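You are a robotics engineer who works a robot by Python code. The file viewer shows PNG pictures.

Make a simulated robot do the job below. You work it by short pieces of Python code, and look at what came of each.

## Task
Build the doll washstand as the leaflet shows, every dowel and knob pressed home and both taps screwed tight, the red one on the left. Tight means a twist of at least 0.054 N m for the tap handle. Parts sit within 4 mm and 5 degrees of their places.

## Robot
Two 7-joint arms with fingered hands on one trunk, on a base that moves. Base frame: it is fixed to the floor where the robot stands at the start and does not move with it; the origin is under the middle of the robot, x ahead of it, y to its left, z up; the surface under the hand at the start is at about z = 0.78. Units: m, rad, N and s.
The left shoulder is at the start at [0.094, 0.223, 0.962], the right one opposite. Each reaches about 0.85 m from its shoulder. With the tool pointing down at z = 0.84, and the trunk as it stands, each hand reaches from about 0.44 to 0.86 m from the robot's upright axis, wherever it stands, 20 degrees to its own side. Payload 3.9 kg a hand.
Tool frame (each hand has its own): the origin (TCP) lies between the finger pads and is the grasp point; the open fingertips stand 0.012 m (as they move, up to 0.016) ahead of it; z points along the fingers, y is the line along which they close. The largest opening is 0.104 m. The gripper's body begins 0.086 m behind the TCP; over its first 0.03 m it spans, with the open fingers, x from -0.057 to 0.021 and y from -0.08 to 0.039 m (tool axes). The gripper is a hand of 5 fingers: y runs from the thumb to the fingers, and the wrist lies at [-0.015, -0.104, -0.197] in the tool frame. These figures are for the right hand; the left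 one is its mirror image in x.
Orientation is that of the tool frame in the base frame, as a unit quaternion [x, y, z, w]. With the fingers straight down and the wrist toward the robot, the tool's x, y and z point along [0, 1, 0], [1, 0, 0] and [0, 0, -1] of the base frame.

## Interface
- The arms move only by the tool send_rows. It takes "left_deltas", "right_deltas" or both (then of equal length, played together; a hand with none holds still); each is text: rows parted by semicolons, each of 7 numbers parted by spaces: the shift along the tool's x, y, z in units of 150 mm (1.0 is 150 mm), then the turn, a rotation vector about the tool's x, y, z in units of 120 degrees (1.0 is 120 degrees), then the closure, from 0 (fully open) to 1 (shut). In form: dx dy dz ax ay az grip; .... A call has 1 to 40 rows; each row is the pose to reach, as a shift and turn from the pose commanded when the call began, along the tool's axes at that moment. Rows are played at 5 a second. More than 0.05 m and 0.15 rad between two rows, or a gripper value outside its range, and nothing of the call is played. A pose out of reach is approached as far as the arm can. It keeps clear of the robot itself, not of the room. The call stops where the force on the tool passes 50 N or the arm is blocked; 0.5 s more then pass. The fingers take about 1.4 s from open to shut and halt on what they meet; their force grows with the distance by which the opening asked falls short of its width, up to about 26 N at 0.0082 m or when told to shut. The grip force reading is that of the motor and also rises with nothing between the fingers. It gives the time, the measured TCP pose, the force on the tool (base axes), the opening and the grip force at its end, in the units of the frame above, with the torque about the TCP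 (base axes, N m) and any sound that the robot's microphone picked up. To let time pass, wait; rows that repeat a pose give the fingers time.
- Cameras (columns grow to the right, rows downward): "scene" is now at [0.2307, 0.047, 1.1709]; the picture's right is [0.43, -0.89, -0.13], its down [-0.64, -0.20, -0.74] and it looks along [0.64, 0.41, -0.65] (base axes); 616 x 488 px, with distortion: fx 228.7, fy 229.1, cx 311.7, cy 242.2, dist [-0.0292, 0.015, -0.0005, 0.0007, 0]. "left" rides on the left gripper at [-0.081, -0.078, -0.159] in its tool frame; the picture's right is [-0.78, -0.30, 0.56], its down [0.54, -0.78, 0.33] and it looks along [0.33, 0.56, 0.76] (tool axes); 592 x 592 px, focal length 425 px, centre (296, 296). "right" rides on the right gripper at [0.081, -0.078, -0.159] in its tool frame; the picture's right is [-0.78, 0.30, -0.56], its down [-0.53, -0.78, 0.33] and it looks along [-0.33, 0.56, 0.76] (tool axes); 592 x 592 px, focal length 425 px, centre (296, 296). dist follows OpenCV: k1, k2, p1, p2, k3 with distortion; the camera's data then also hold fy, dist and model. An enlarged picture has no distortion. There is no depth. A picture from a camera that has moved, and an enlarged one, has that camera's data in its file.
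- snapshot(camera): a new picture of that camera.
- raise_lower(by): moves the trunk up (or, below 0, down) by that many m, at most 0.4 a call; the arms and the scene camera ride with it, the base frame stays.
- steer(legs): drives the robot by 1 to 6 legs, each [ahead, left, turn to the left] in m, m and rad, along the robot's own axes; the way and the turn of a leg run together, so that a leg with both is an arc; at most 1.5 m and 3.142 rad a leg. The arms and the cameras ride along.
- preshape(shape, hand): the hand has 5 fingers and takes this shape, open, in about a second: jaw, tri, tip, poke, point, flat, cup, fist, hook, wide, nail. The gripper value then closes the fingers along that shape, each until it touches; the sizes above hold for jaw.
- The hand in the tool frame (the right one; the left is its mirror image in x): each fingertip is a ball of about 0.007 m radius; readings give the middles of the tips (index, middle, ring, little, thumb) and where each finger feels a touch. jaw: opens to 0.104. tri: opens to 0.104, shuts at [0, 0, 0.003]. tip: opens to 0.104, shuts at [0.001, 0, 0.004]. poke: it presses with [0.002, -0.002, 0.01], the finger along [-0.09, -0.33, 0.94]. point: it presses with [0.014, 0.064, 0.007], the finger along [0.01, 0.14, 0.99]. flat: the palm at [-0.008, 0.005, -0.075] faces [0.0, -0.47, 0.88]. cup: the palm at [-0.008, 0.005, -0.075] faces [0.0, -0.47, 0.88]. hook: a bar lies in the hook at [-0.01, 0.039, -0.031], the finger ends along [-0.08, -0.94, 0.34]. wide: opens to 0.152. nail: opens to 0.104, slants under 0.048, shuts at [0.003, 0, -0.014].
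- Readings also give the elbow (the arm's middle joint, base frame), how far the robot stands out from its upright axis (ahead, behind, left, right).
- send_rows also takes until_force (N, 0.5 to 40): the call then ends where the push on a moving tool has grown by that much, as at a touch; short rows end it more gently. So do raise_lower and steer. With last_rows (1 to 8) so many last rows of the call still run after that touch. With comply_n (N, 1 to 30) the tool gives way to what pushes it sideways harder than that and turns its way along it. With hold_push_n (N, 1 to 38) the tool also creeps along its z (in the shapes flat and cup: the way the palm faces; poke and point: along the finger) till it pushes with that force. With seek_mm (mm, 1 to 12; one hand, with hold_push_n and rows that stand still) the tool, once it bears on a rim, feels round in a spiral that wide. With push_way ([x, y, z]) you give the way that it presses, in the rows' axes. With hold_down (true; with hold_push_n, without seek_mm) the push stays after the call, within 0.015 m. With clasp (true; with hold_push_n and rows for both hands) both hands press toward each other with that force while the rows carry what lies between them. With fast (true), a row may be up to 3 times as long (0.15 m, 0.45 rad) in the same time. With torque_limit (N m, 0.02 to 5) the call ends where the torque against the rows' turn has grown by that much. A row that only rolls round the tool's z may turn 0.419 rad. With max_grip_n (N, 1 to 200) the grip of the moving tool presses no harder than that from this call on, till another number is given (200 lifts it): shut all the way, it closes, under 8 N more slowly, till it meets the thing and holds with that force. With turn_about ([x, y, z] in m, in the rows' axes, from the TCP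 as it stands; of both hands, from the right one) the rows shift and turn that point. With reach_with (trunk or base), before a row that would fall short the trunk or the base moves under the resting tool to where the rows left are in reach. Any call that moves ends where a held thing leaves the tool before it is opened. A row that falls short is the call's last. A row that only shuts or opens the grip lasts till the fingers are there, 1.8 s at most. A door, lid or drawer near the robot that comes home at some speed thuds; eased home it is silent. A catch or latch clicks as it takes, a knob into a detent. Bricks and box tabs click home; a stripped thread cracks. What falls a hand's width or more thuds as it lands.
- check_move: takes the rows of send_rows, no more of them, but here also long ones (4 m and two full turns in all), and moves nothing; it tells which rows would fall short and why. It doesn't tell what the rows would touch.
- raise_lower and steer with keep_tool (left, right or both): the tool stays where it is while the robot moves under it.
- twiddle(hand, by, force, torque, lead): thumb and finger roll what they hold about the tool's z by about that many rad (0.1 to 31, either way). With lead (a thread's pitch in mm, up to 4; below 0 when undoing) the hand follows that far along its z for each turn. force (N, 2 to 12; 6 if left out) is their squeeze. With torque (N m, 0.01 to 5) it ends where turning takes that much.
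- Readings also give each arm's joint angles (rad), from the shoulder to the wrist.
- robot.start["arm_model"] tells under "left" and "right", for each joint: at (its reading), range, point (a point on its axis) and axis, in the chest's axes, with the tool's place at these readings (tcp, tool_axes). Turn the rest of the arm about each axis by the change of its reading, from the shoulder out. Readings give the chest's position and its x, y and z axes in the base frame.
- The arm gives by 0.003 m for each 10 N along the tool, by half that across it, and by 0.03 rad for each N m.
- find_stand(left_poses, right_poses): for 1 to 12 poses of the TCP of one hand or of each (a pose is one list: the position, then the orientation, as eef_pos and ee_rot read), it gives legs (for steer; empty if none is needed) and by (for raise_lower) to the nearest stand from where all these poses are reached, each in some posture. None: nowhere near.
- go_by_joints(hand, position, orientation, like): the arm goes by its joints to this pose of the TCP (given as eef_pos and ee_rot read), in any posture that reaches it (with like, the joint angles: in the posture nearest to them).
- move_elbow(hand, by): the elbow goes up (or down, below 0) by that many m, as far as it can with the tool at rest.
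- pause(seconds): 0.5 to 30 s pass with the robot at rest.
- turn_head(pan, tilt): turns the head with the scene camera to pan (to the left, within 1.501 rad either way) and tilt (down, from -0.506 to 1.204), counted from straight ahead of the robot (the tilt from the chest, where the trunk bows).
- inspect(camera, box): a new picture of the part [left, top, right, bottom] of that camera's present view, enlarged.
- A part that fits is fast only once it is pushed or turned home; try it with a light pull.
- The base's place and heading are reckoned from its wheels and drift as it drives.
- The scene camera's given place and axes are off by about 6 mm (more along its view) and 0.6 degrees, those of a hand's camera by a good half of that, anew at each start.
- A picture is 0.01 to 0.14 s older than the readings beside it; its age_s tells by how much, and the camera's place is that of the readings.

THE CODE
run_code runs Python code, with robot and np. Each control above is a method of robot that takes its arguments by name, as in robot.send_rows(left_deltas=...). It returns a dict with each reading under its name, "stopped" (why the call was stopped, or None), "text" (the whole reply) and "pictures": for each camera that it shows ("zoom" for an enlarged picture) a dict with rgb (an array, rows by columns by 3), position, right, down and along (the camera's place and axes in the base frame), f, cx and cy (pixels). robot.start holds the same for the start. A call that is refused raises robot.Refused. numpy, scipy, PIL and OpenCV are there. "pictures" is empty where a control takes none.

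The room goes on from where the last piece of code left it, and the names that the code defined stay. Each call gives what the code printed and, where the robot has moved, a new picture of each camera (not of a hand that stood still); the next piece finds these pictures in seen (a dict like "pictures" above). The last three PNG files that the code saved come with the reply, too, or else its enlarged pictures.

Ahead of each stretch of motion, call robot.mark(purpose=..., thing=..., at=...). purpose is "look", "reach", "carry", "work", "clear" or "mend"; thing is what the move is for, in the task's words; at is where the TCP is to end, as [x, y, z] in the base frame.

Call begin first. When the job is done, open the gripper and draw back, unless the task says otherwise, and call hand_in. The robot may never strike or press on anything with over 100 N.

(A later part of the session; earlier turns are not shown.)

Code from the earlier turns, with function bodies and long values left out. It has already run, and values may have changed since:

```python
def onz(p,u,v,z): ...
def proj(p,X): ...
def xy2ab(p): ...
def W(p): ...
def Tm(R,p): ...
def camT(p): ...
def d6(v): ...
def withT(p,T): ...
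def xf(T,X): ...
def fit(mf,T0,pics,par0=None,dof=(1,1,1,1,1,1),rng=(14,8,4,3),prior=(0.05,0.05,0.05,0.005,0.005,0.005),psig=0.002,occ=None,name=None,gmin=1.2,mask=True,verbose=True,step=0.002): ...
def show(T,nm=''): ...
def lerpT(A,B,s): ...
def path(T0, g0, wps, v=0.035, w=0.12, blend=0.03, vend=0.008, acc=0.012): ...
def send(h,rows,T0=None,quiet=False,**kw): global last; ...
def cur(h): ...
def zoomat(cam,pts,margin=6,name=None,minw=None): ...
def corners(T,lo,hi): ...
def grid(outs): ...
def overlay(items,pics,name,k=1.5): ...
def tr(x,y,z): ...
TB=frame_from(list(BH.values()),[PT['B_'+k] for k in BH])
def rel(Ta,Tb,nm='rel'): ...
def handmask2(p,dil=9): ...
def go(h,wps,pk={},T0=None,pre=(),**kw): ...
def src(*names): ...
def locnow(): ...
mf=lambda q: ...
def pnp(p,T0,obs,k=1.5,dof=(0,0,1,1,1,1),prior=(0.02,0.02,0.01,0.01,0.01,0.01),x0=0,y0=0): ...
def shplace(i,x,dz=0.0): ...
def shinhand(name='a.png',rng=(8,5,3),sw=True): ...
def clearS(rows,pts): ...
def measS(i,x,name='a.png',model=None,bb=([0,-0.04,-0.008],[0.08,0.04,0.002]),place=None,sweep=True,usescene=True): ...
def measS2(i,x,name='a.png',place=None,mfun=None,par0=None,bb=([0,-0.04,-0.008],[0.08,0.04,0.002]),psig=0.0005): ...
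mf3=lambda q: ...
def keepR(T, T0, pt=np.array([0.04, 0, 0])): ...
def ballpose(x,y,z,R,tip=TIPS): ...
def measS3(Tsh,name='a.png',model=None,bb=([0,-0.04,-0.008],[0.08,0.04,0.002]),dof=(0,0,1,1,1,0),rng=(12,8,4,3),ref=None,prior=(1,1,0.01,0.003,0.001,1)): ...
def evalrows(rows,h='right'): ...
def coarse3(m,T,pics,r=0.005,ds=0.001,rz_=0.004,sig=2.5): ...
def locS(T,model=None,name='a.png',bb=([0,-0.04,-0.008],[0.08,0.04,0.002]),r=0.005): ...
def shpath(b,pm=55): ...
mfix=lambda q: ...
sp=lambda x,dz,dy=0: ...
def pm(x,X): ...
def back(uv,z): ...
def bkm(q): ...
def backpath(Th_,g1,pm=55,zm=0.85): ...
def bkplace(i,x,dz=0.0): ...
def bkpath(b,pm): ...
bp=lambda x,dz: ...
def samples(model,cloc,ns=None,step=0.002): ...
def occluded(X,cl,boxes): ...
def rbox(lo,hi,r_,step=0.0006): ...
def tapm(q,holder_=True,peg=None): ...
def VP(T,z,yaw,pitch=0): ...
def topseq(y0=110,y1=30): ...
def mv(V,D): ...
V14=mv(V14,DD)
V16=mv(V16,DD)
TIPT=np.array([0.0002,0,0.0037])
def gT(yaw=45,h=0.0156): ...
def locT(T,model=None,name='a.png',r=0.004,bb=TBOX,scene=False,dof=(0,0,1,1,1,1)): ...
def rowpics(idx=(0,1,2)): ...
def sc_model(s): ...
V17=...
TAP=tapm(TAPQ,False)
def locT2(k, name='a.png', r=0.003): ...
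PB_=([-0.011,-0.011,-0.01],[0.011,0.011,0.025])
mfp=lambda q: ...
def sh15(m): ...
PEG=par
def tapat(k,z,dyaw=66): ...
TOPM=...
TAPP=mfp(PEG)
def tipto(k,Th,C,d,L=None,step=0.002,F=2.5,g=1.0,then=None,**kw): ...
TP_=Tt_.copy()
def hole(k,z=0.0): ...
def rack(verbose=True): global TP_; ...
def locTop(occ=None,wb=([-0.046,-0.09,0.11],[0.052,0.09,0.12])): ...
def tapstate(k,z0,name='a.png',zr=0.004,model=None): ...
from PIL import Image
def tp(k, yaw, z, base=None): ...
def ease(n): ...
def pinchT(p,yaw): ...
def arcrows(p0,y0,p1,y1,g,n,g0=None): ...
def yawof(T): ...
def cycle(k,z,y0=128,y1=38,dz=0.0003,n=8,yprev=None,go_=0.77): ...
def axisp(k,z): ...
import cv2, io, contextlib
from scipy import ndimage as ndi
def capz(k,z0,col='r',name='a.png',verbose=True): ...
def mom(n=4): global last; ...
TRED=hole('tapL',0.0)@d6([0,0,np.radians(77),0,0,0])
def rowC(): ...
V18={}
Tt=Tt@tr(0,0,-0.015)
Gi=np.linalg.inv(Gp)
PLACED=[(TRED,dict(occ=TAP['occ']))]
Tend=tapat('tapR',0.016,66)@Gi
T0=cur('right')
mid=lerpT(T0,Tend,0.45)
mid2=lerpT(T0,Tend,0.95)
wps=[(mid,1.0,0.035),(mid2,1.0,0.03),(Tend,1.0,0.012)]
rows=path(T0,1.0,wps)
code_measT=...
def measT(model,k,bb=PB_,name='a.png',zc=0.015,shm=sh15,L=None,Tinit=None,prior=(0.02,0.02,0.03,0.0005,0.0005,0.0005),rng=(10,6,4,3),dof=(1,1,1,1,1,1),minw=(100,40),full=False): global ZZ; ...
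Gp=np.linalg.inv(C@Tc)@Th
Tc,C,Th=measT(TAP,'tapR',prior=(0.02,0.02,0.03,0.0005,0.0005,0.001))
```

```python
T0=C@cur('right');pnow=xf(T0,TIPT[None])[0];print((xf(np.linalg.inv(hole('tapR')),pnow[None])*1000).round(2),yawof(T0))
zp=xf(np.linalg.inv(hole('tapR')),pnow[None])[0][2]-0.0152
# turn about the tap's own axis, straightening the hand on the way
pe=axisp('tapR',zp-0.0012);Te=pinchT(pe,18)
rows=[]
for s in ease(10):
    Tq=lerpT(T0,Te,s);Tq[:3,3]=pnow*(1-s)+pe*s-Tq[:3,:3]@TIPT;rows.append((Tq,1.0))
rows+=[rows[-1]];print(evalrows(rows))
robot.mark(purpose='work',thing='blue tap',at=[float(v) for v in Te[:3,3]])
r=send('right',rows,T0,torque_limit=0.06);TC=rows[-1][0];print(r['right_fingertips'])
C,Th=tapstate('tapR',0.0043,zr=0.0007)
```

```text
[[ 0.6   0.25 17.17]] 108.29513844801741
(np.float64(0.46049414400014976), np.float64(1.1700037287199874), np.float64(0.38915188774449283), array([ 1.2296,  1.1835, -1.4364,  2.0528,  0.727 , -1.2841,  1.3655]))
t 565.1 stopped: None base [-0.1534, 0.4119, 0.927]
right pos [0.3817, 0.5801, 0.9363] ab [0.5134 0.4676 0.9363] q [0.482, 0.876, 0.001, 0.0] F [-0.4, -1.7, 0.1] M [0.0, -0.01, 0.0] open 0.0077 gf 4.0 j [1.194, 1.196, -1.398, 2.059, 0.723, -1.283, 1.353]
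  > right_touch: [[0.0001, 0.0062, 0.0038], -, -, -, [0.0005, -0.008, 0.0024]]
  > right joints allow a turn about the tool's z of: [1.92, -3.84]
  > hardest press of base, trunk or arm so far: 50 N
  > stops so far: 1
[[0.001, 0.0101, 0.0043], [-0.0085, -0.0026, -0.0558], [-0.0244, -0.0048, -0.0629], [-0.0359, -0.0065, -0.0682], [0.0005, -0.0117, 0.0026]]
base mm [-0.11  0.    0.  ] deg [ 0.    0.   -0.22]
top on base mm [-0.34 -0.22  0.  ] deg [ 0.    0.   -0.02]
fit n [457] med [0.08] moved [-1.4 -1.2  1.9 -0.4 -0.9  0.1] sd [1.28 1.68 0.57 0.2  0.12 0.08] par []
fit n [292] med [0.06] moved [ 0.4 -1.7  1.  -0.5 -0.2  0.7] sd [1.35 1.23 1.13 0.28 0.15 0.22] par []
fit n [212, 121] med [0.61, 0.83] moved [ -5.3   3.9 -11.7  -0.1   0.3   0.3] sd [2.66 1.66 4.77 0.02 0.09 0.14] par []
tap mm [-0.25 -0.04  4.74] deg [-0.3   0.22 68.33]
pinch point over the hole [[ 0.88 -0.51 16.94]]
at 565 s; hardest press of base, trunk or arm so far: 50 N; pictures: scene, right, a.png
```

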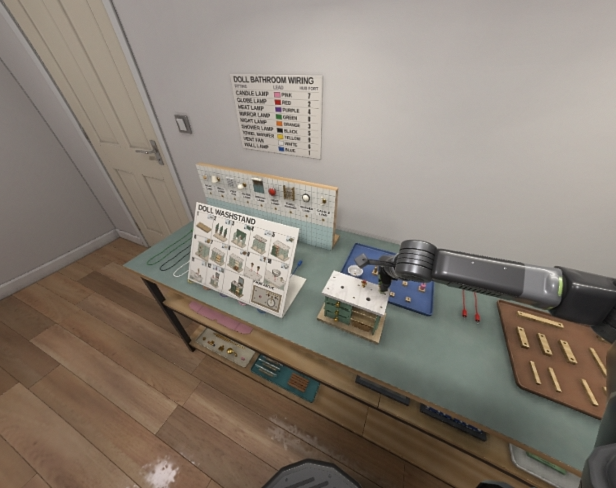

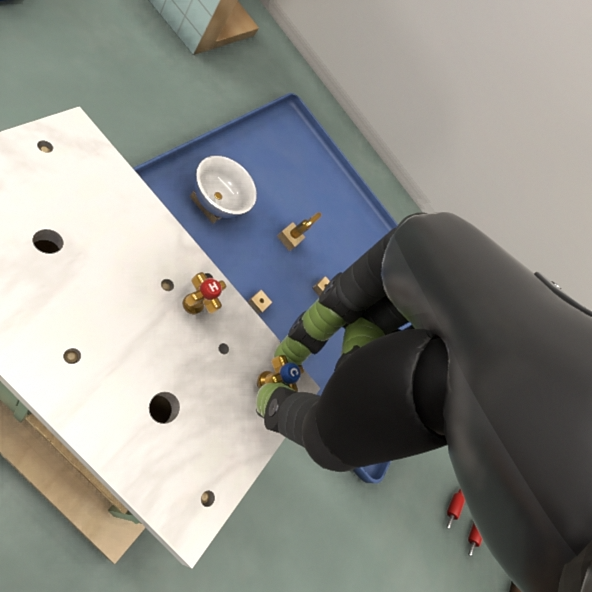

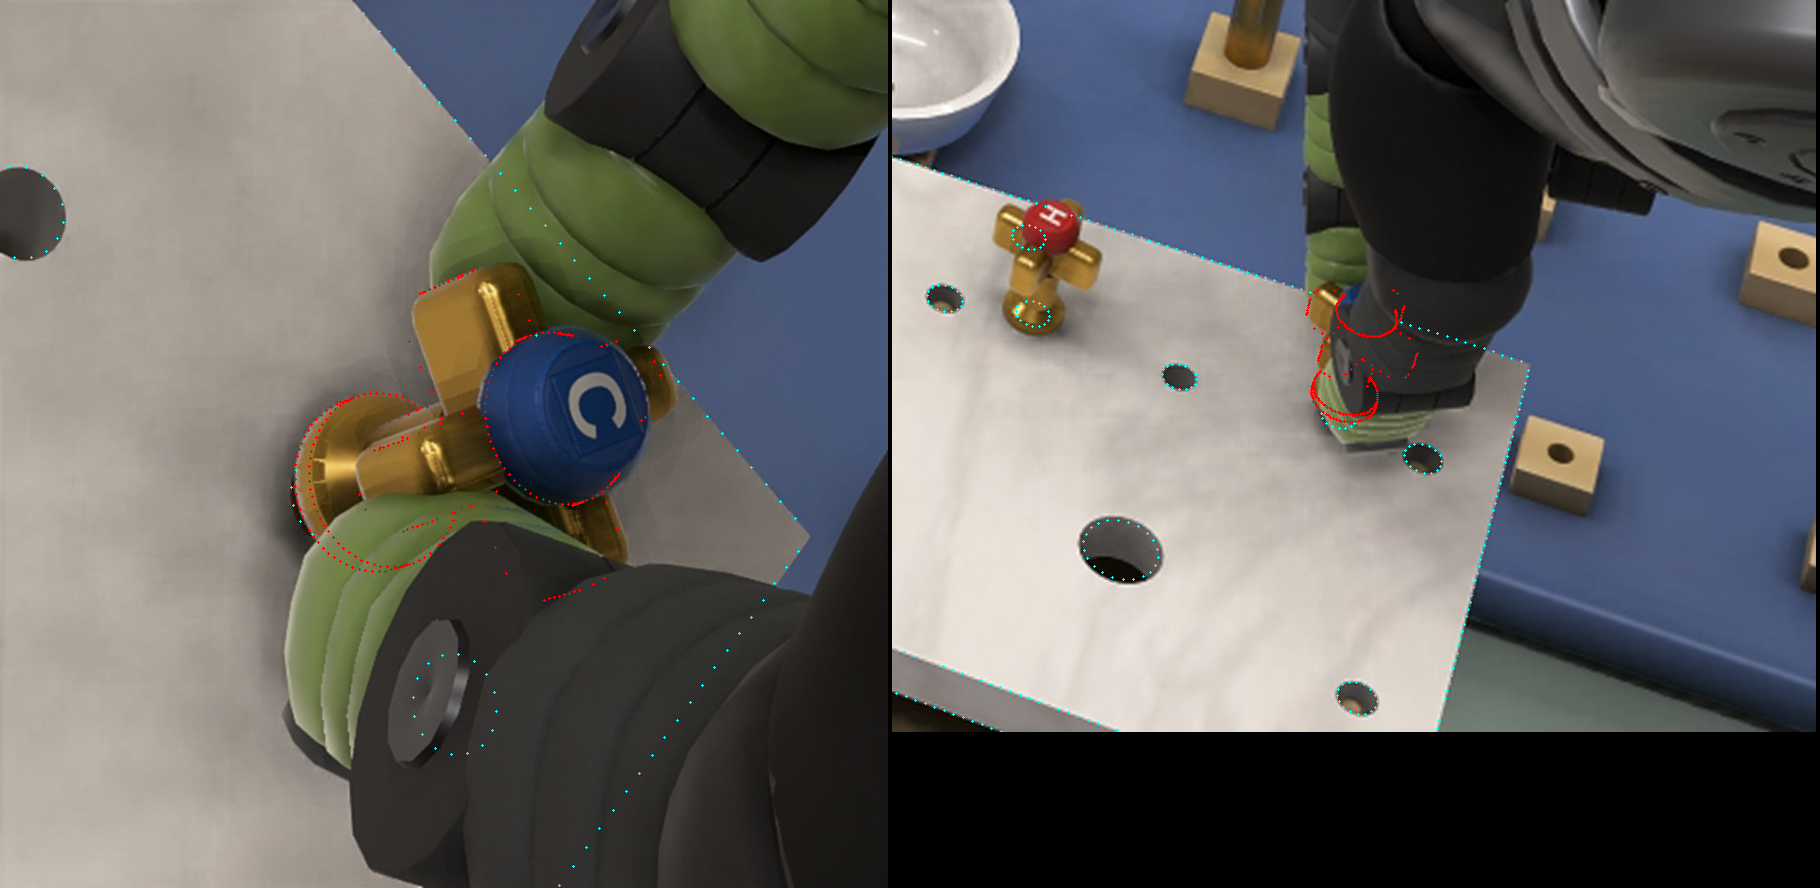

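```python
def capz2(k,z0,name='a.png',cams=('right',)):
    with contextlib.redirect_stdout(io.StringIO()): zw,C,zs,Cs=locTop(occ=[(hole(k,z0),TAP)]+PLACED)
    rel(TB,TP_,'top');pics=[];out={}
    for kk,zz0 in ((k,z0),('tapL',0.0)):
      for cam,Cc,mw in (('right',C,100),('scene',Cs,40)):
        if cam not in cams: continue
        cb=corners(hole(kk,zz0),*PB_)
        z=zoomat(cam,xf(np.linalg.inv(Cc),cb),minw=mw,margin=2);z=withT(z,Cc@camT(z));im=z['rgb'].astype(float)
        if kk==k: pics.append(z)
        c=proj(z,hole(kk,zz0+0.0235)[:3,3][None])[0];e=proj(z,hole(kk,zz0+0.0235)[:3,3][None]+z['right']*0.0045)[0];rad=np.linalg.norm(e-c)
        yy,xx=np.mgrid[:im.shape[0],:im.shape[1]];near=(xx-c[0])**2+(yy-c[1])**2<(0.8*rad)**2
        if near.sum()<50: continue
        ch_=im.min(2);lab,n=ndi.label((ch_>0.5*(np.percentile(ch_[near],97)+np.percentile(ch_[near],20)))&near)
        if n==0: continue
        i=np.argmax(ndi.sum(lab>0,lab,range(1,n+1)))+1;py,px=np.nonzero(lab==i)
        # centre of the letter's outline, in the plane of the cap
        zz=np.arange(-0.002,0.008,0.00002);Pw=np.array([onz(z,[u,v],hole(kk,zz0+0.0235)[2,3]) for u,v in zip(px[::3],py[::3])])
        (cx,cy),_r=cv2.minEnclosingCircle(((Pw[:,:2]-Pw[:,:2].mean(0))*1e5).astype(np.float32));cw=np.r_[Pw[:,:2].mean(0)+np.array([cx,cy])/1e5,Pw[0,2]];cx,cy=proj(z,cw[None])[0]
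        pp=proj(z,np.array([hole(kk,v+0.0228)[:3,3] for v in zz]));d=np.hypot(pp[:,0]-cx,pp[:,1]-cy);j=d.argmin()
        print(kk,cam,'letter -22.8 =',round(zz[j]*1000,2),'miss',round(d[j]/rad*4.5,2),'r',round(_r/100,2));out[kk,cam]=zz[j]
    overlay([(hole(k,out[k,cams[0]]-0.0006),dict(lathes=TAP['lathes'],occ=TAP['occ'][:1])),(TP_,TOPM)],pics,name,k=1.2)
    print('pinch point over the hole',(xf(np.linalg.inv(hole(k))@C@cur('right'),TIPT[None])*1000).round(2))
    return C,out
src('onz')
C,o=capz2('tapR',0.0045)
```

```text
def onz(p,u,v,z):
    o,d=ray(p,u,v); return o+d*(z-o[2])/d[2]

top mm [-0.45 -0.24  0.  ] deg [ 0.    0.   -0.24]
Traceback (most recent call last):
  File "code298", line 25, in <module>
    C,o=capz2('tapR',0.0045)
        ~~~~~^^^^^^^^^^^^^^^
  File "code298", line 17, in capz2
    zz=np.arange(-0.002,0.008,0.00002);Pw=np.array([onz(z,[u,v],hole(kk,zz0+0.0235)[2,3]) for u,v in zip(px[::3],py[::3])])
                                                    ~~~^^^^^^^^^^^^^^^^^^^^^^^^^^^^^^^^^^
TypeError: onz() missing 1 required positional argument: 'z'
at 565 s; hardest press of base, trunk or arm so far: 50 N; pictures: 2357_zoom.png, 2359_zoom.png, 2361_zoom.png
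```

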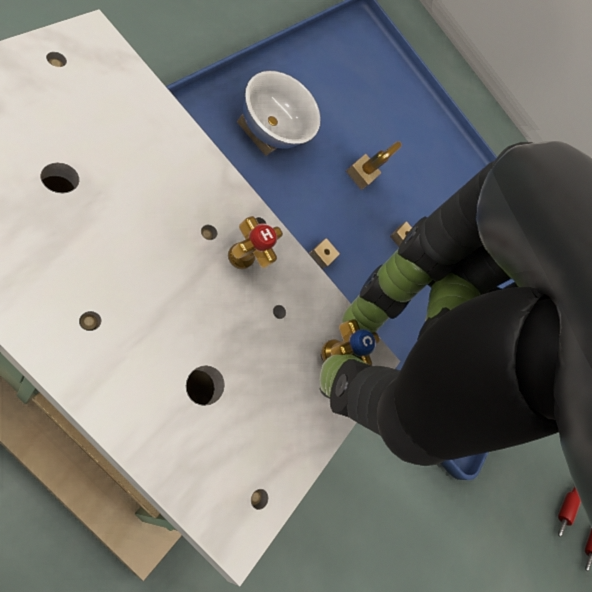

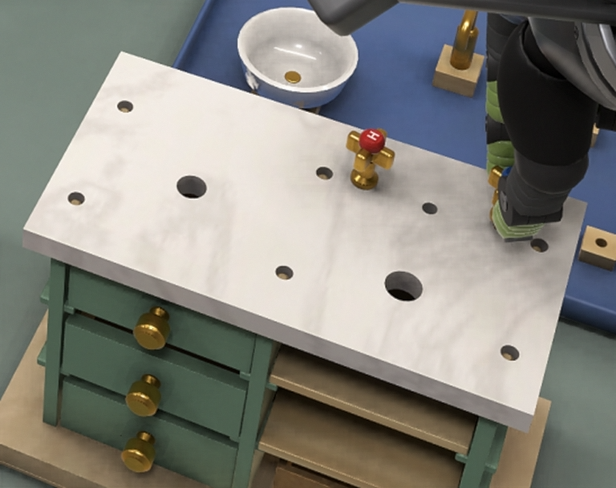

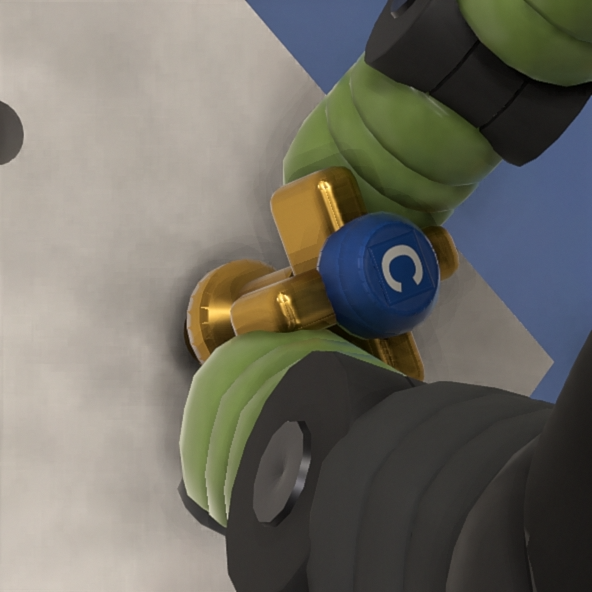

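```python
_onz=onz
def onz(p,u,v,z=None):
    if z is None: return _onz(p,u[0],u[1],v)
    return _onz(p,u,v,z)
C,o=capz2('tapR',0.0045)
T0=C@cur('right');rel(TC,T0,'cmd vs seen');T0=Tm(TC[:3,:3],T0[:3,3])
rows=cycle('tapR',0.0040,y0=113,y1=23,yprev=18,dz=0.0009)+cycle('tapR',0.0036,y0=116,y1=26,yprev=23,dz=0.0009);rows[0]=(T0,0.77);rows+=[rows[-1]]
print(len(rows),evalrows(rows))
r=send('right',rows,T0,max_grip_n=8,torque_limit=0.06);TC=rows[-1][0];print(r['right_fingertips'])
C,o=capz2('tapR',0.004)
```

```text
top mm [-0.46 -0.23  0.  ] deg [ 0.    0.   -0.25]
tapR right letter -22.8 = 5.18 miss 0.16 r 1.82
tapL right letter -22.8 = 0.98 miss 0.11 r 2.17
pinch point over the hole [[ 0.88 -0.51 16.96]]
cmd vs seen mm [-1.14 -0.25 -0.99] deg [-0.12  0.02  0.02]
35 (np.float64(0.4667691033817958), np.float64(1.168114648277345), np.float64(0.6314248115660975), array([ 1.3202,  1.223 , -1.5448,  2.0404,  0.7751, -1.1418,  1.2386]))
Traceback (most recent call last):
  File "code299", line 9, in <module>
    r=send('right',rows,T0,max_grip_n=8,torque_limit=0.06);TC=rows[-1][0];print(r['right_fingertips'])
  File "code28", line 47, in send
    r=robot.send_rows(**{h+'_deltas':rowtext(T0,rows)},**kw);last=r;GRIP[h]=rows[-1][1]
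Refused: row 2 steps farther than a row can; nothing moved
at 565 s; hardest press of base, trunk or arm so far: 50 N; pictures: scene, a.png
```

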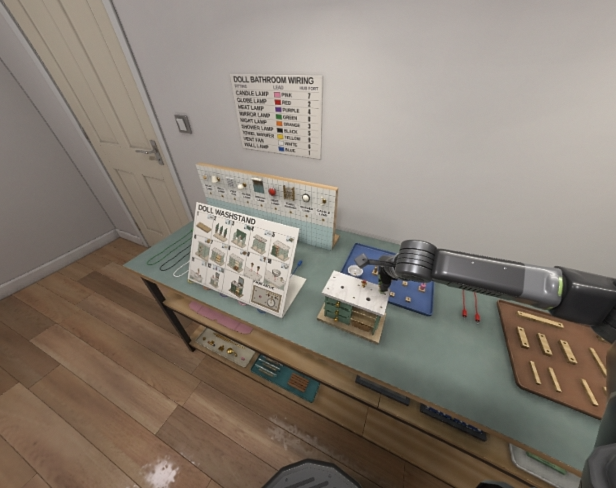

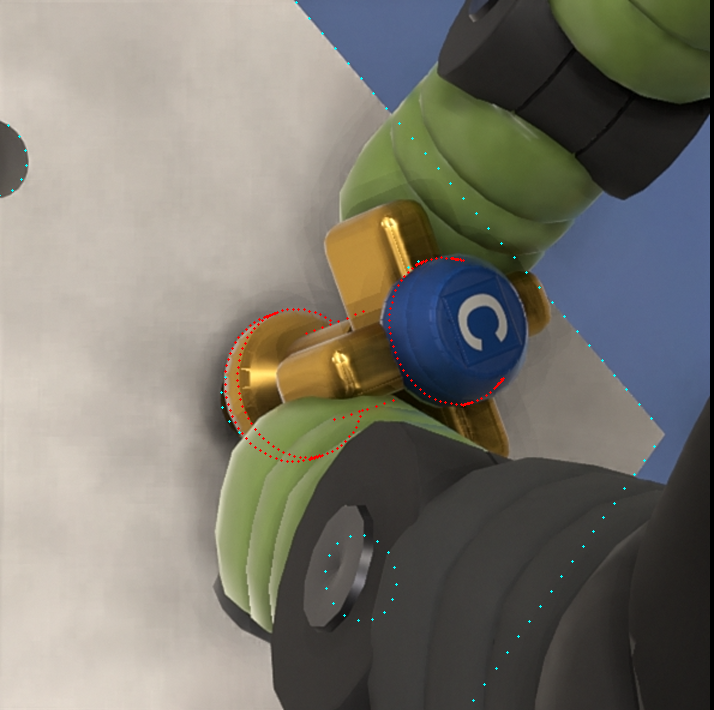

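```python
def cycle2(k,z,y0,y1,A,dz=0.0003,n=8,go_=0.77):
    p=axisp(k,z);yp=yawof(A)
    rows=[(A,go_),(pinchT(p,yp+7),go_)]+[(pinchT(p,yp+7+(y0-yp-7)*s),go_) for s in (0.2,0.45,0.7,0.9,1.0)]+[(pinchT(p,y0),1.0)]*2
    return rows+arcrows(p,y0,axisp(k,z-dz),y1,1.0,n)
rows=cycle2('tapR',0.0040,113,23,T0,dz=0.0009);rows+=cycle2('tapR',0.0036,116,26,rows[-1][0],dz=0.0009);rows+=[rows[-1]]
print(len(rows),evalrows(rows))
r=send('right',rows,T0,max_grip_n=8,torque_limit=0.06);TC=rows[-1][0];print(r['right_fingertips'])
C,o=capz2('tapR',0.004)
```

```text
35 (np.float64(0.4667691033817958), np.float64(1.168114648277345), np.float64(0.6986734529377366), array([ 1.3217,  1.2231, -1.5465,  2.0404,  0.7752, -1.1414,  1.239 ]))
t 576.6 stopped: None base [-0.1534, 0.4118, 0.927]
right pos [0.3814, 0.5822, 0.9388] ab [0.5136 0.4697 0.9388] q [0.42, 0.907, 0.003, 0.003] F [1.7, -0.5, 0.7] M [-0.01, -0.01, 0.01] open 0.0066 gf 3.8 j [1.29, 1.236, -1.504, 2.058, 0.764, -1.152, 1.237]
  > right_touch: [[0.0007, 0.0053, 0.0053], -, -, -, [0.0007, -0.0088, 0.0026]]
  > right joints allow a turn about the tool's z of: [2.094, -3.665]
  > hardest press of base, trunk or arm so far: 50 N
  > stops so far: 1
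[[0.0009, 0.0086, 0.0052], [-0.008, -0.0033, -0.0589], [-0.0252, -0.0048, -0.0652], [-0.0368, -0.0051, -0.0704], [-0.0003, -0.0136, 0.0023]]
top mm [-0.54  0.45  0.  ] deg [ 0.   0.  -0.4]
tapR right letter -22.8 = 4.42 miss 0.04 r 1.81
tapL right letter -22.8 = 1.04 miss 0.08 r 2.21
pinch point over the hole [[ 1.68  0.43 18.21]]
at 577 s; hardest press of base, trunk or arm so far: 50 N; pictures: scene, right, a.png
```

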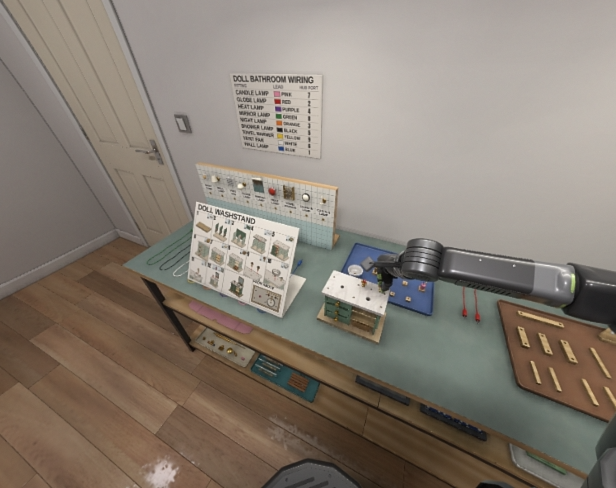

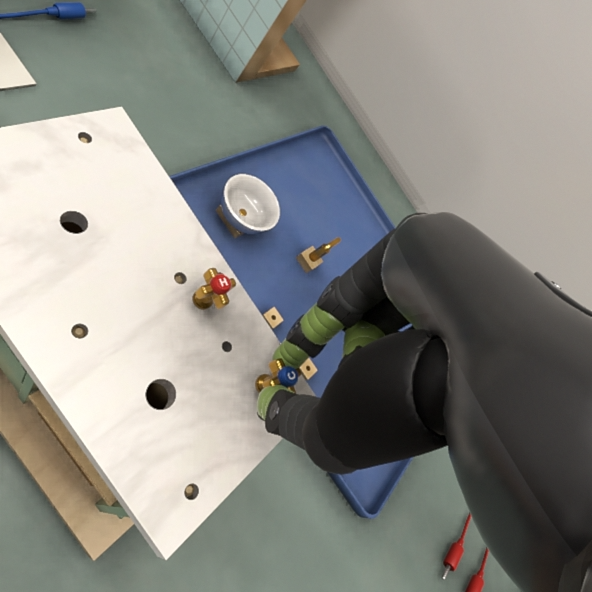

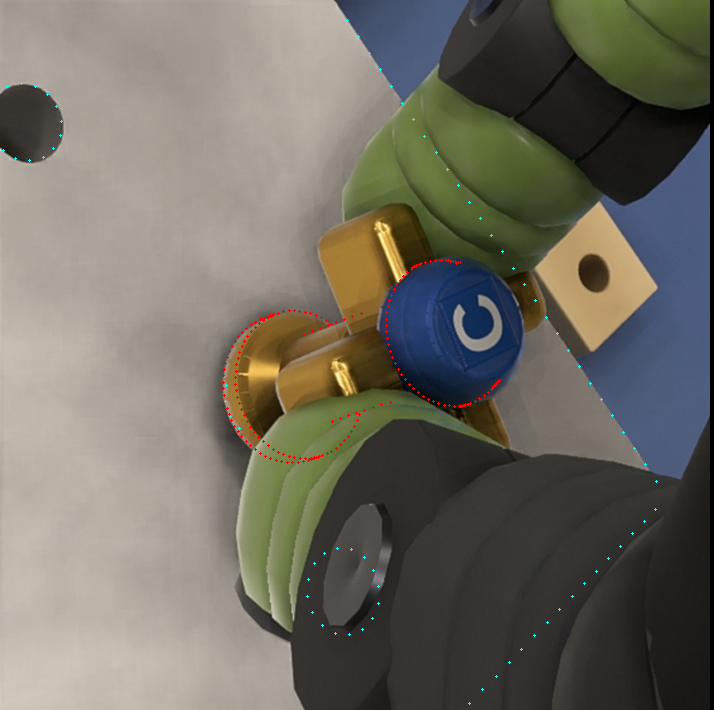

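```python
zc=o['tapR','right']-0.0007
for i in range(3):
    T0=C@cur('right');T0=Tm(TC[:3,:3],0.5*T0[:3,3]+0.5*TC[:3,3])
    rows=cycle2('tapR',zc-0.0004,120,30,T0,dz=0.0004);rows+=cycle2('tapR',zc-0.0008,122,32,rows[-1][0],dz=0.0004);rows+=[rows[-1]]
    r=send('right',rows,T0,max_grip_n=8,torque_limit=0.06,quiet=True);TC=rows[-1][0];print(r['clock'],r['stopped'],r['right_contact_force'],r['right_moment'],r['right_opening'],r['right_joint angles'])
    C,o=capz2('tapR',zc-0.0008);zc=o['tapR','right']-0.0007
    if r['stopped'] or zc<0.001: break
```

```text
588.1 None [0.2, -1.3, 0.3] [0.0, 0.03, 0.01] 0.0066 [1.269, 1.262, -1.482, 2.047, 0.81, -1.068, 1.108]
top mm [-0.1   1.09  0.  ] deg [ 0.    0.   -0.05]
tapR right letter -22.8 = 3.78 miss 0.2 r 1.81
tapL right letter -22.8 = 0.92 miss 0.13 r 2.21
pinch point over the hole [[ 0.09 -0.63 17.68]]
599.9 None [0.6, 0.1, -0.8] [0.01, 0.01, -0.02] 0.0088 [1.337, 1.264, -1.562, 2.049, 0.812, -1.051, 1.126]
top mm [-0.6   0.47  0.  ] deg [ 0.    0.   -0.39]
tapR right letter -22.8 = 2.94 miss 0.07 r 1.84
tapL right letter -22.8 = 0.98 miss 0.08 r 2.19
pinch point over the hole [[ 0.46 -0.08 16.64]]
611.3 None [0.3, -0.7, 0.4] [0.0, -0.02, -0.02] 0.0087 [1.314, 1.262, -1.538, 2.044, 0.813, -1.051, 1.115]
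top mm [-0.51  0.68  0.  ] deg [ 0.    0.   -0.41]
tapR right letter -22.8 = 2.26 miss 0.19 r 1.84
tapL right letter -22.8 = 1.0 miss 0.13 r 2.19
pinch point over the hole [[ 1.19 -0.14 16.49]]
at 611 s; hardest press of base, trunk or arm so far: 50 N; pictures: scene, right, a.png
```

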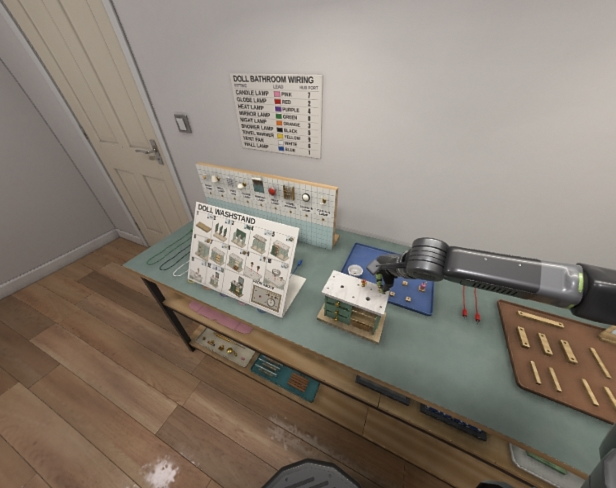

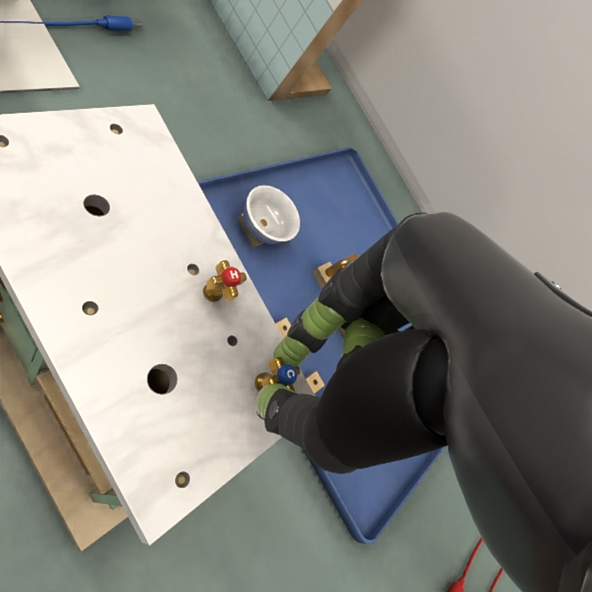

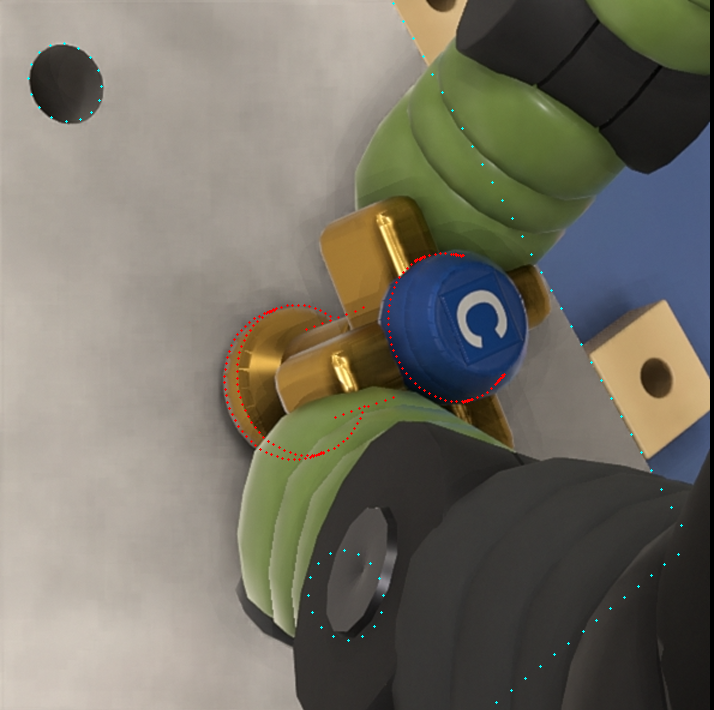

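```python
T0=C@cur('right');T0=Tm(TC[:3,:3],0.5*T0[:3,3]+0.5*TC[:3,3])
rows=cycle2('tapR',zc-0.0004,124,34,T0,dz=0.0004);rows+=cycle2('tapR',zc-0.0008,126,36,rows[-1][0],dz=0.0004,n=10);rows+=[rows[-1]]
r=send('right',rows,T0,max_grip_n=8,torque_limit=0.05,quiet=True);TC=rows[-1][0];print(r['clock'],r['stopped'],r['right_contact_force'],r['right_moment'],r['right_opening'],r['right_joint angles'])
C,o=capz2('tapR',zc-0.0008);zc=o['tapR','right']-0.0007
def slow(k,z,y0,y1,T0,n=22):
    rows=cycle2(k,z,y0,y1,T0,n=1)[:-1]
    return rows+[(pinchT(axisp(k,z-0.0003*(i+1)/n),y0+(y1-y0)*(i+1)/n),1.0) for i in range(n)]
if not r['stopped']:
    T0=C@cur('right');T0=Tm(TC[:3,:3],0.5*T0[:3,3]+0.5*TC[:3,3])
    rows=slow('tapR',max(zc-0.0003,0.0002),128,38,T0,n=18);rows+=[rows[-1]]
    r=send('right',rows,T0,max_grip_n=8,torque_limit=0.045);TC=rows[-1][0]
    C,o=capz2('tapR',zc-0.0004);zc=o['tapR','right']-0.0007;print(yawof(cur('right')))
```

```text
623.5 None [-1.0, -0.8, -0.5] [0.01, 0.01, 0.0] 0.0064 [1.318, 1.274, -1.552, 2.033, 0.838, -0.997, 1.037]
top mm [-0.21  0.69  0.  ] deg [ 0.    0.   -0.21]
tapR right letter -22.8 = 1.48 miss 0.08 r 1.81
tapL right letter -22.8 = 0.92 miss 0.1 r 2.2
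pinch point over the hole [[ 0.46 -0.32 15.25]]
t 631.5 stopped: None base [-0.1534, 0.4119, 0.927]
right pos [0.3802, 0.5803, 0.9352] ab [0.5119 0.4682 0.9352] q [0.323, 0.946, 0.004, 0.0] F [0.7, -0.3, 0.8] M [-0.03, 0.01, 0.01] open 0.0048 gf 3.4 j [1.358, 1.283, -1.593, 2.028, 0.862, -0.96, 0.997]
  > right_touch: [[-0.0015, 0.006, 0.0055], -, -, -, [0.0005, -0.0091, 0.0026]]
  > right joints allow a turn about the tool's z of: [2.269, -3.491]
  > hardest press of base, trunk or arm so far: 50 N
  > stops so far: 1
top mm [-0.47  0.43  0.  ] deg [ 0.    0.   -0.39]
tapR right letter -22.8 = 1.22 miss 0.12 r 1.81
tapL right letter -22.8 = 0.98 miss 0.1 r 2.18
pinch point over the hole [[ 0.77  0.41 15.2 ]]
38.060454527541715
at 631 s; hardest press of base, trunk or arm so far: 50 N; pictures: scene, right, a.png
```

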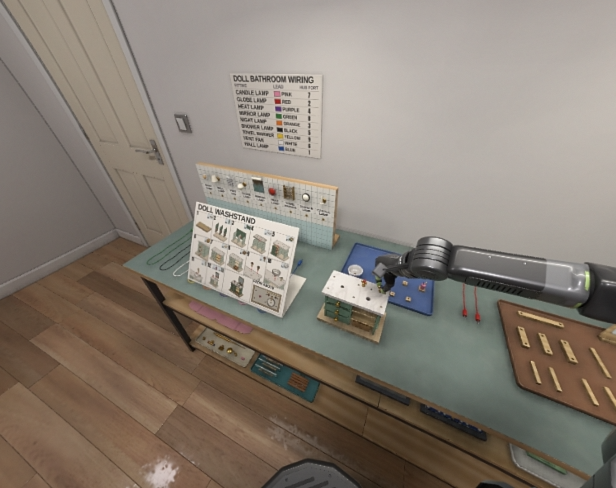

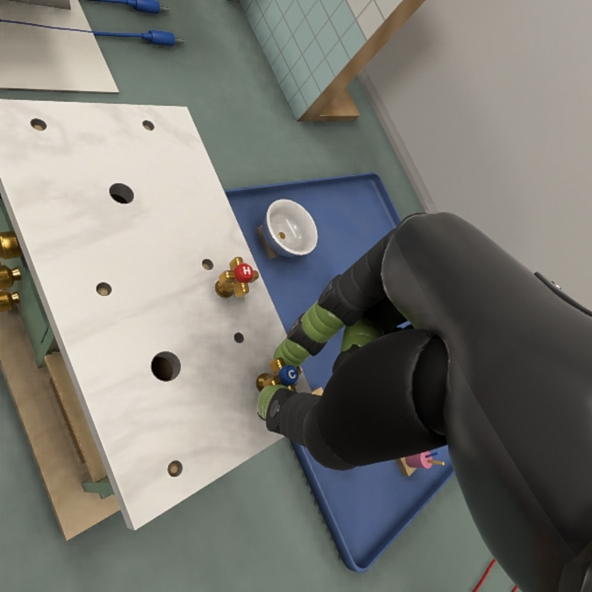

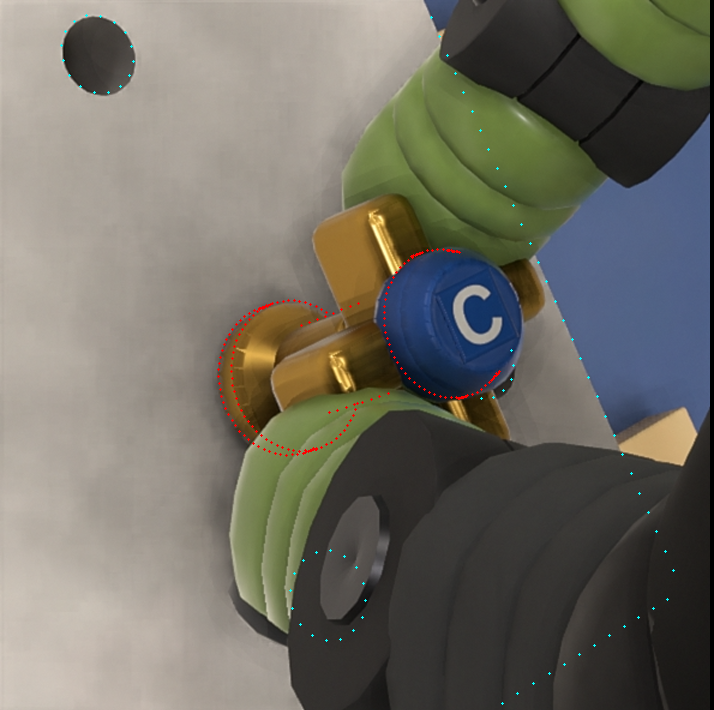

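```python
T0=C@cur('right');T0=Tm(TC[:3,:3],0.5*T0[:3,3]+0.5*TC[:3,3])
rows=slow('tapR',0.0003,130,30,T0,n=26);rows+=[rows[-1]]
r=send('right',rows,T0,max_grip_n=8,torque_limit=0.045);TC=rows[-1][0];print(yawof(cur('right')))
if r['stopped']: r=mom(3)
C,o=capz2('tapR',0.0003)
```

```text
t 637.7 stopped: stopped in row 15 (right hand): the torque grew by the amount asked; the commanded pose is now the measured one base [-0.1534, 0.4119, 0.927]
right pos [0.3806, 0.583, 0.9344] ab [0.513  0.4707 0.9344] q [-0.289, 0.957, 0.0, -0.001] F [-1.0, -0.9, 0.3] M [0.0, 0.0, 0.1] open 0.0043 gf 8.2 j [1.363, 1.187, -1.534, 1.553, 2.054, -1.019, -1.065]
  > right_touch: [[-0.0011, 0.0049, 0.004], -, -, -, [0.0012, -0.0096, 0.0028]]
  > right joints allow a turn about the tool's z of: [3.491, -2.269]
  > hardest press of base, trunk or arm so far: 50 N
  > stops so far: 1
  > stopped in row 15 (right hand): the torque grew by the amount asked; the commanded pose is now the measured one
109.28230060348749
[[0.0, 0.0, 0.09], [0.0, 0.01, 0.05], [-0.01, 0.03, 0.09]] mean [-0.003  0.013  0.077] F [1.32, 0.14, 0.04] [0.0019, 0.0079, 0.0037] [0.0002, -0.0121, 0.0039]
top mm [-0.25 -0.52  0.  ] deg [ 0.    0.   -0.23]
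tapR right letter -22.8 = 1.12 miss 0.14 r 1.83
tapL right letter -22.8 = 2.08 miss 0.66 r 3.91
pinch point over the hole [[ 0.16  1.87 14.6 ]]
at 639 s; hardest press of base, trunk or arm so far: 50 N; pictures: scene, right, a.png
```

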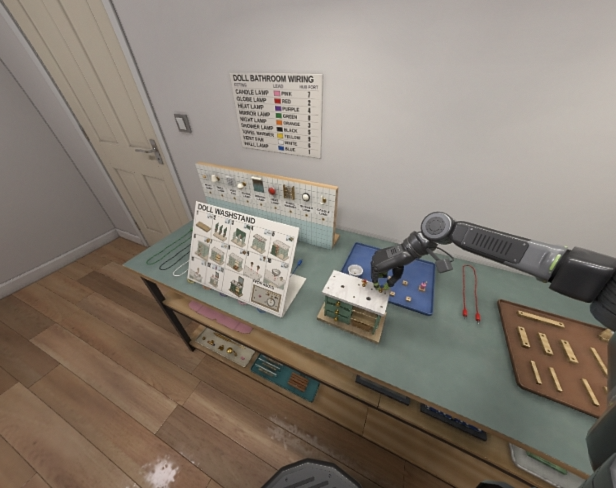

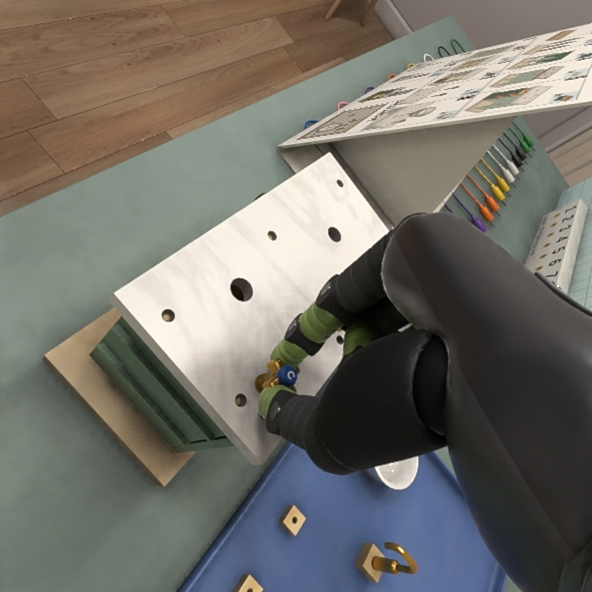

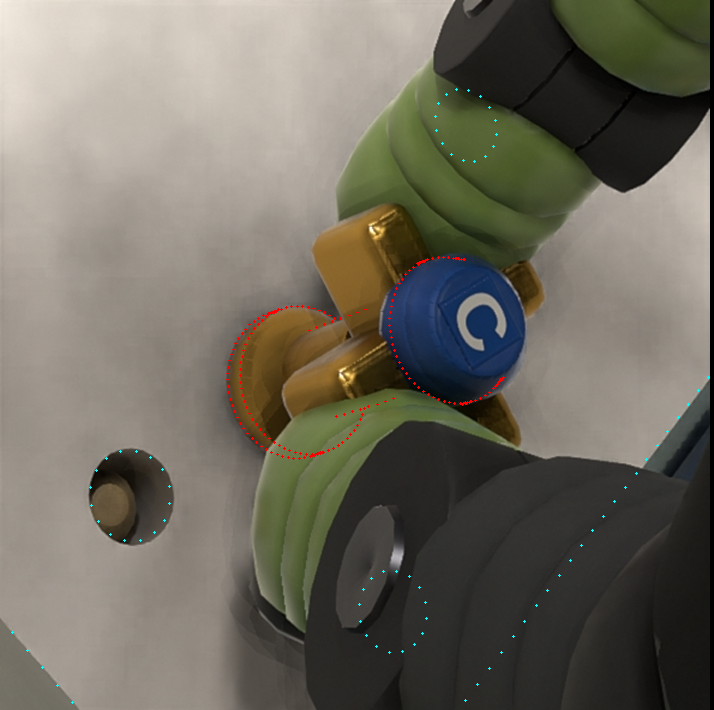

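```python
T0=cur('right');p=xf(T0,TIPT[None])[0]
def rollT(T0,deg):
    T=T0@d6([0,0,np.radians(deg),0,0,0]);T[:3,3]+=xf(T0,np.array([[0.0008,-0.002,0.0037]]))[0]-xf(T,np.array([[0.0008,-0.002,0.0037]]))[0];return T
rows=[(rollT(T0,d),1.0) for d in (1,2,3,3.5,3.5)];print(yawof(T0),yawof(rows[-1][0]))
r=send('right',rows,T0);r=mom(3)
C,o=capz2('tapR',0.0003)
```

```text
109.33702947748543 105.83702866618938
t 640.3 stopped: None base [-0.1534, 0.4119, 0.927]
right pos [0.3809, 0.5827, 0.9342] ab [0.5132 0.4703 0.9342] q [-0.262, 0.965, -0.001, -0.001] F [0.5, 0.8, -0.4] M [0.04, 0.0, 0.12] open 0.0072 gf 7.7 j [1.361, 1.203, -1.538, 1.58, 2.028, -0.984, -0.997]
  > right_touch: [[-0.0002, 0.0061, 0.0039], -, -, -, [0.0028, -0.0106, 0.0034]]
  > right joints allow a turn about the tool's z of: [3.491, -2.269]
  > hardest press of base, trunk or arm so far: 50 N
  > stops so far: 1
[[-0.02, 0.0, 0.09], [-0.01, 0.01, 0.1], [0.03, -0.01, 0.08]] mean [0.   0.   0.09] F [-0.62, 0.18, -0.08] [0.0022, 0.0086, 0.0042] [0.0002, -0.0121, 0.0039]
top mm [-0.41 -0.73  0.  ] deg [ 0.    0.   -0.48]
tapR right letter -22.8 = 1.04 miss 0.12 r 1.83
tapL right letter -22.8 = 2.0 miss 0.64 r 3.92
pinch point over the hole [[ 0.72  1.84 14.6 ]]
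at 642 s; hardest press of base, trunk or arm so far: 50 N; pictures: scene, right, a.png
```

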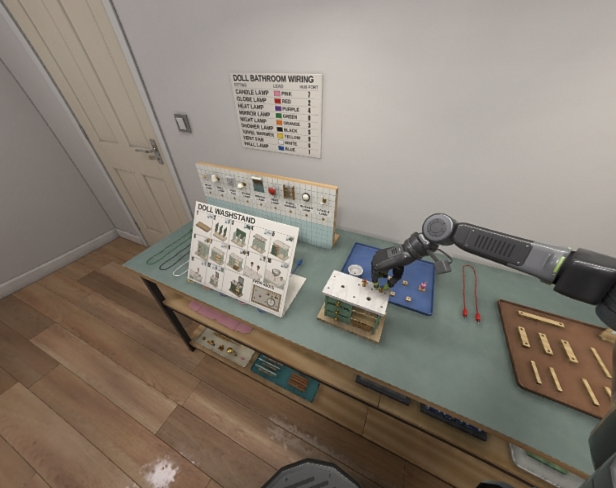

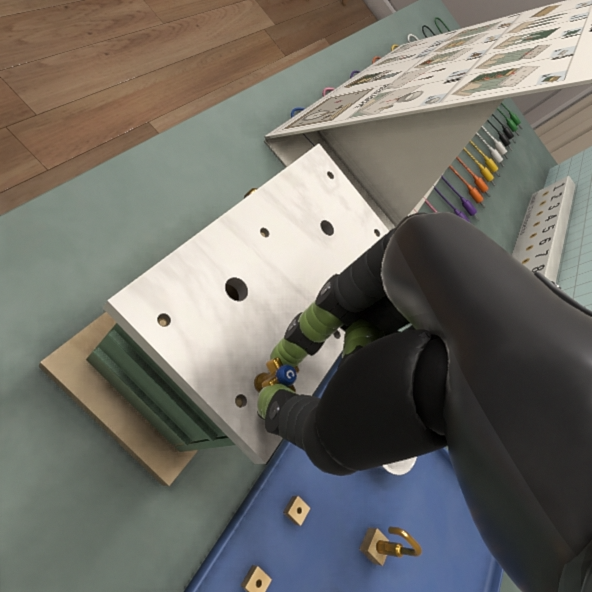

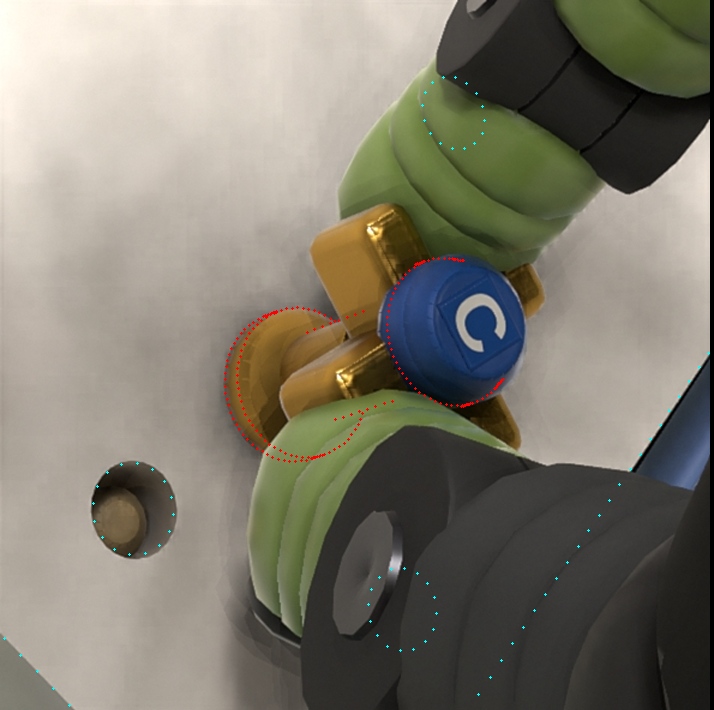

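```python
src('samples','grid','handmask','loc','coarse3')
for nm,V in (('V14',V14),('V16',V16),('V17',V17),('V18',V18)): print(nm,{k:(xy2ab(p['position']).round(3).tolist(),p['rgb'].shape[:2]) for k,p in V.items()})
pb=[V14['basin'],V16['basin'],V17['basin'],V18['basin']]
Image.fromarray(grid([p['rgb'] for p in pb])).save('a.png')
```

```text
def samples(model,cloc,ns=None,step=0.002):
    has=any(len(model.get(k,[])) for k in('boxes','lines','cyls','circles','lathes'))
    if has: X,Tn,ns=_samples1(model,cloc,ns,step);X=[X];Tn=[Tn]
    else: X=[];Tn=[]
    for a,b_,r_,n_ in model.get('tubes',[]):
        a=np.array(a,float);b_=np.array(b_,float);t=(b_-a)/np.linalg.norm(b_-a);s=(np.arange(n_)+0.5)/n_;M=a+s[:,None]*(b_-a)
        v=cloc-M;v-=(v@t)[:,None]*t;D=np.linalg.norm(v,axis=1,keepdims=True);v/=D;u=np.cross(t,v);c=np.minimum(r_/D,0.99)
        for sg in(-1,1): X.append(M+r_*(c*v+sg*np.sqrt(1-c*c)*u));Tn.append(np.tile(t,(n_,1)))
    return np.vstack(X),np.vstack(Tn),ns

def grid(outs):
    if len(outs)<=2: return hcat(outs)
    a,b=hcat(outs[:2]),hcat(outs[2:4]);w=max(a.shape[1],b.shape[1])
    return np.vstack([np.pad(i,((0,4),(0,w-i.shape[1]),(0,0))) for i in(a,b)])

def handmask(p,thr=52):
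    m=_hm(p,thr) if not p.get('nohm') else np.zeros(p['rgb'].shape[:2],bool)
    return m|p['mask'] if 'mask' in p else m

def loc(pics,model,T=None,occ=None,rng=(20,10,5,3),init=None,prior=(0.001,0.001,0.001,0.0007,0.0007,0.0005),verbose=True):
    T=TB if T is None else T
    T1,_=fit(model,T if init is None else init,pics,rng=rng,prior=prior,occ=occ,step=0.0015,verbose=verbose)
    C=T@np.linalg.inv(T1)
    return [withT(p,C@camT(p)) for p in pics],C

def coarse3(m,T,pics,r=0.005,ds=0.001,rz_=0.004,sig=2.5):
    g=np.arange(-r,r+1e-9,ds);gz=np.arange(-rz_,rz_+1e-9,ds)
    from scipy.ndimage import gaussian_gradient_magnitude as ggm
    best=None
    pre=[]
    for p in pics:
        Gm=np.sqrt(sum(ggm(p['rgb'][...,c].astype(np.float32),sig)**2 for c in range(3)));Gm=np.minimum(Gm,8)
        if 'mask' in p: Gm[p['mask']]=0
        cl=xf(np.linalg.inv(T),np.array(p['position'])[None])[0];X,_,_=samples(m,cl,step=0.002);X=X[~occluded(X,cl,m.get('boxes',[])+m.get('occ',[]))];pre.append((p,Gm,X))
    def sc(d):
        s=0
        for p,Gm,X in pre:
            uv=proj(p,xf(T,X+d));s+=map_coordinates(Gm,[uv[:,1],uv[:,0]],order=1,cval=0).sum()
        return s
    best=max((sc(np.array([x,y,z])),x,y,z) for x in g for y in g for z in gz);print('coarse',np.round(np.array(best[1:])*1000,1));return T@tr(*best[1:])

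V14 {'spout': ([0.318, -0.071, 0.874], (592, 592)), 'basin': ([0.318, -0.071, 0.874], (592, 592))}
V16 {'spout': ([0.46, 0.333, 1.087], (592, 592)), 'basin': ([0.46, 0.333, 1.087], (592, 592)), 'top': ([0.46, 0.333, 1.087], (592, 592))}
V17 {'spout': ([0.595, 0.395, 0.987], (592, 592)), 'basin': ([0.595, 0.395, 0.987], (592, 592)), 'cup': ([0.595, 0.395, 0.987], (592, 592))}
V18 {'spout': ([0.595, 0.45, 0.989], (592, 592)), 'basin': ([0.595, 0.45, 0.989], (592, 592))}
at 642 s; hardest press of base, trunk or arm so far: 50 N; pictures: a.png
```

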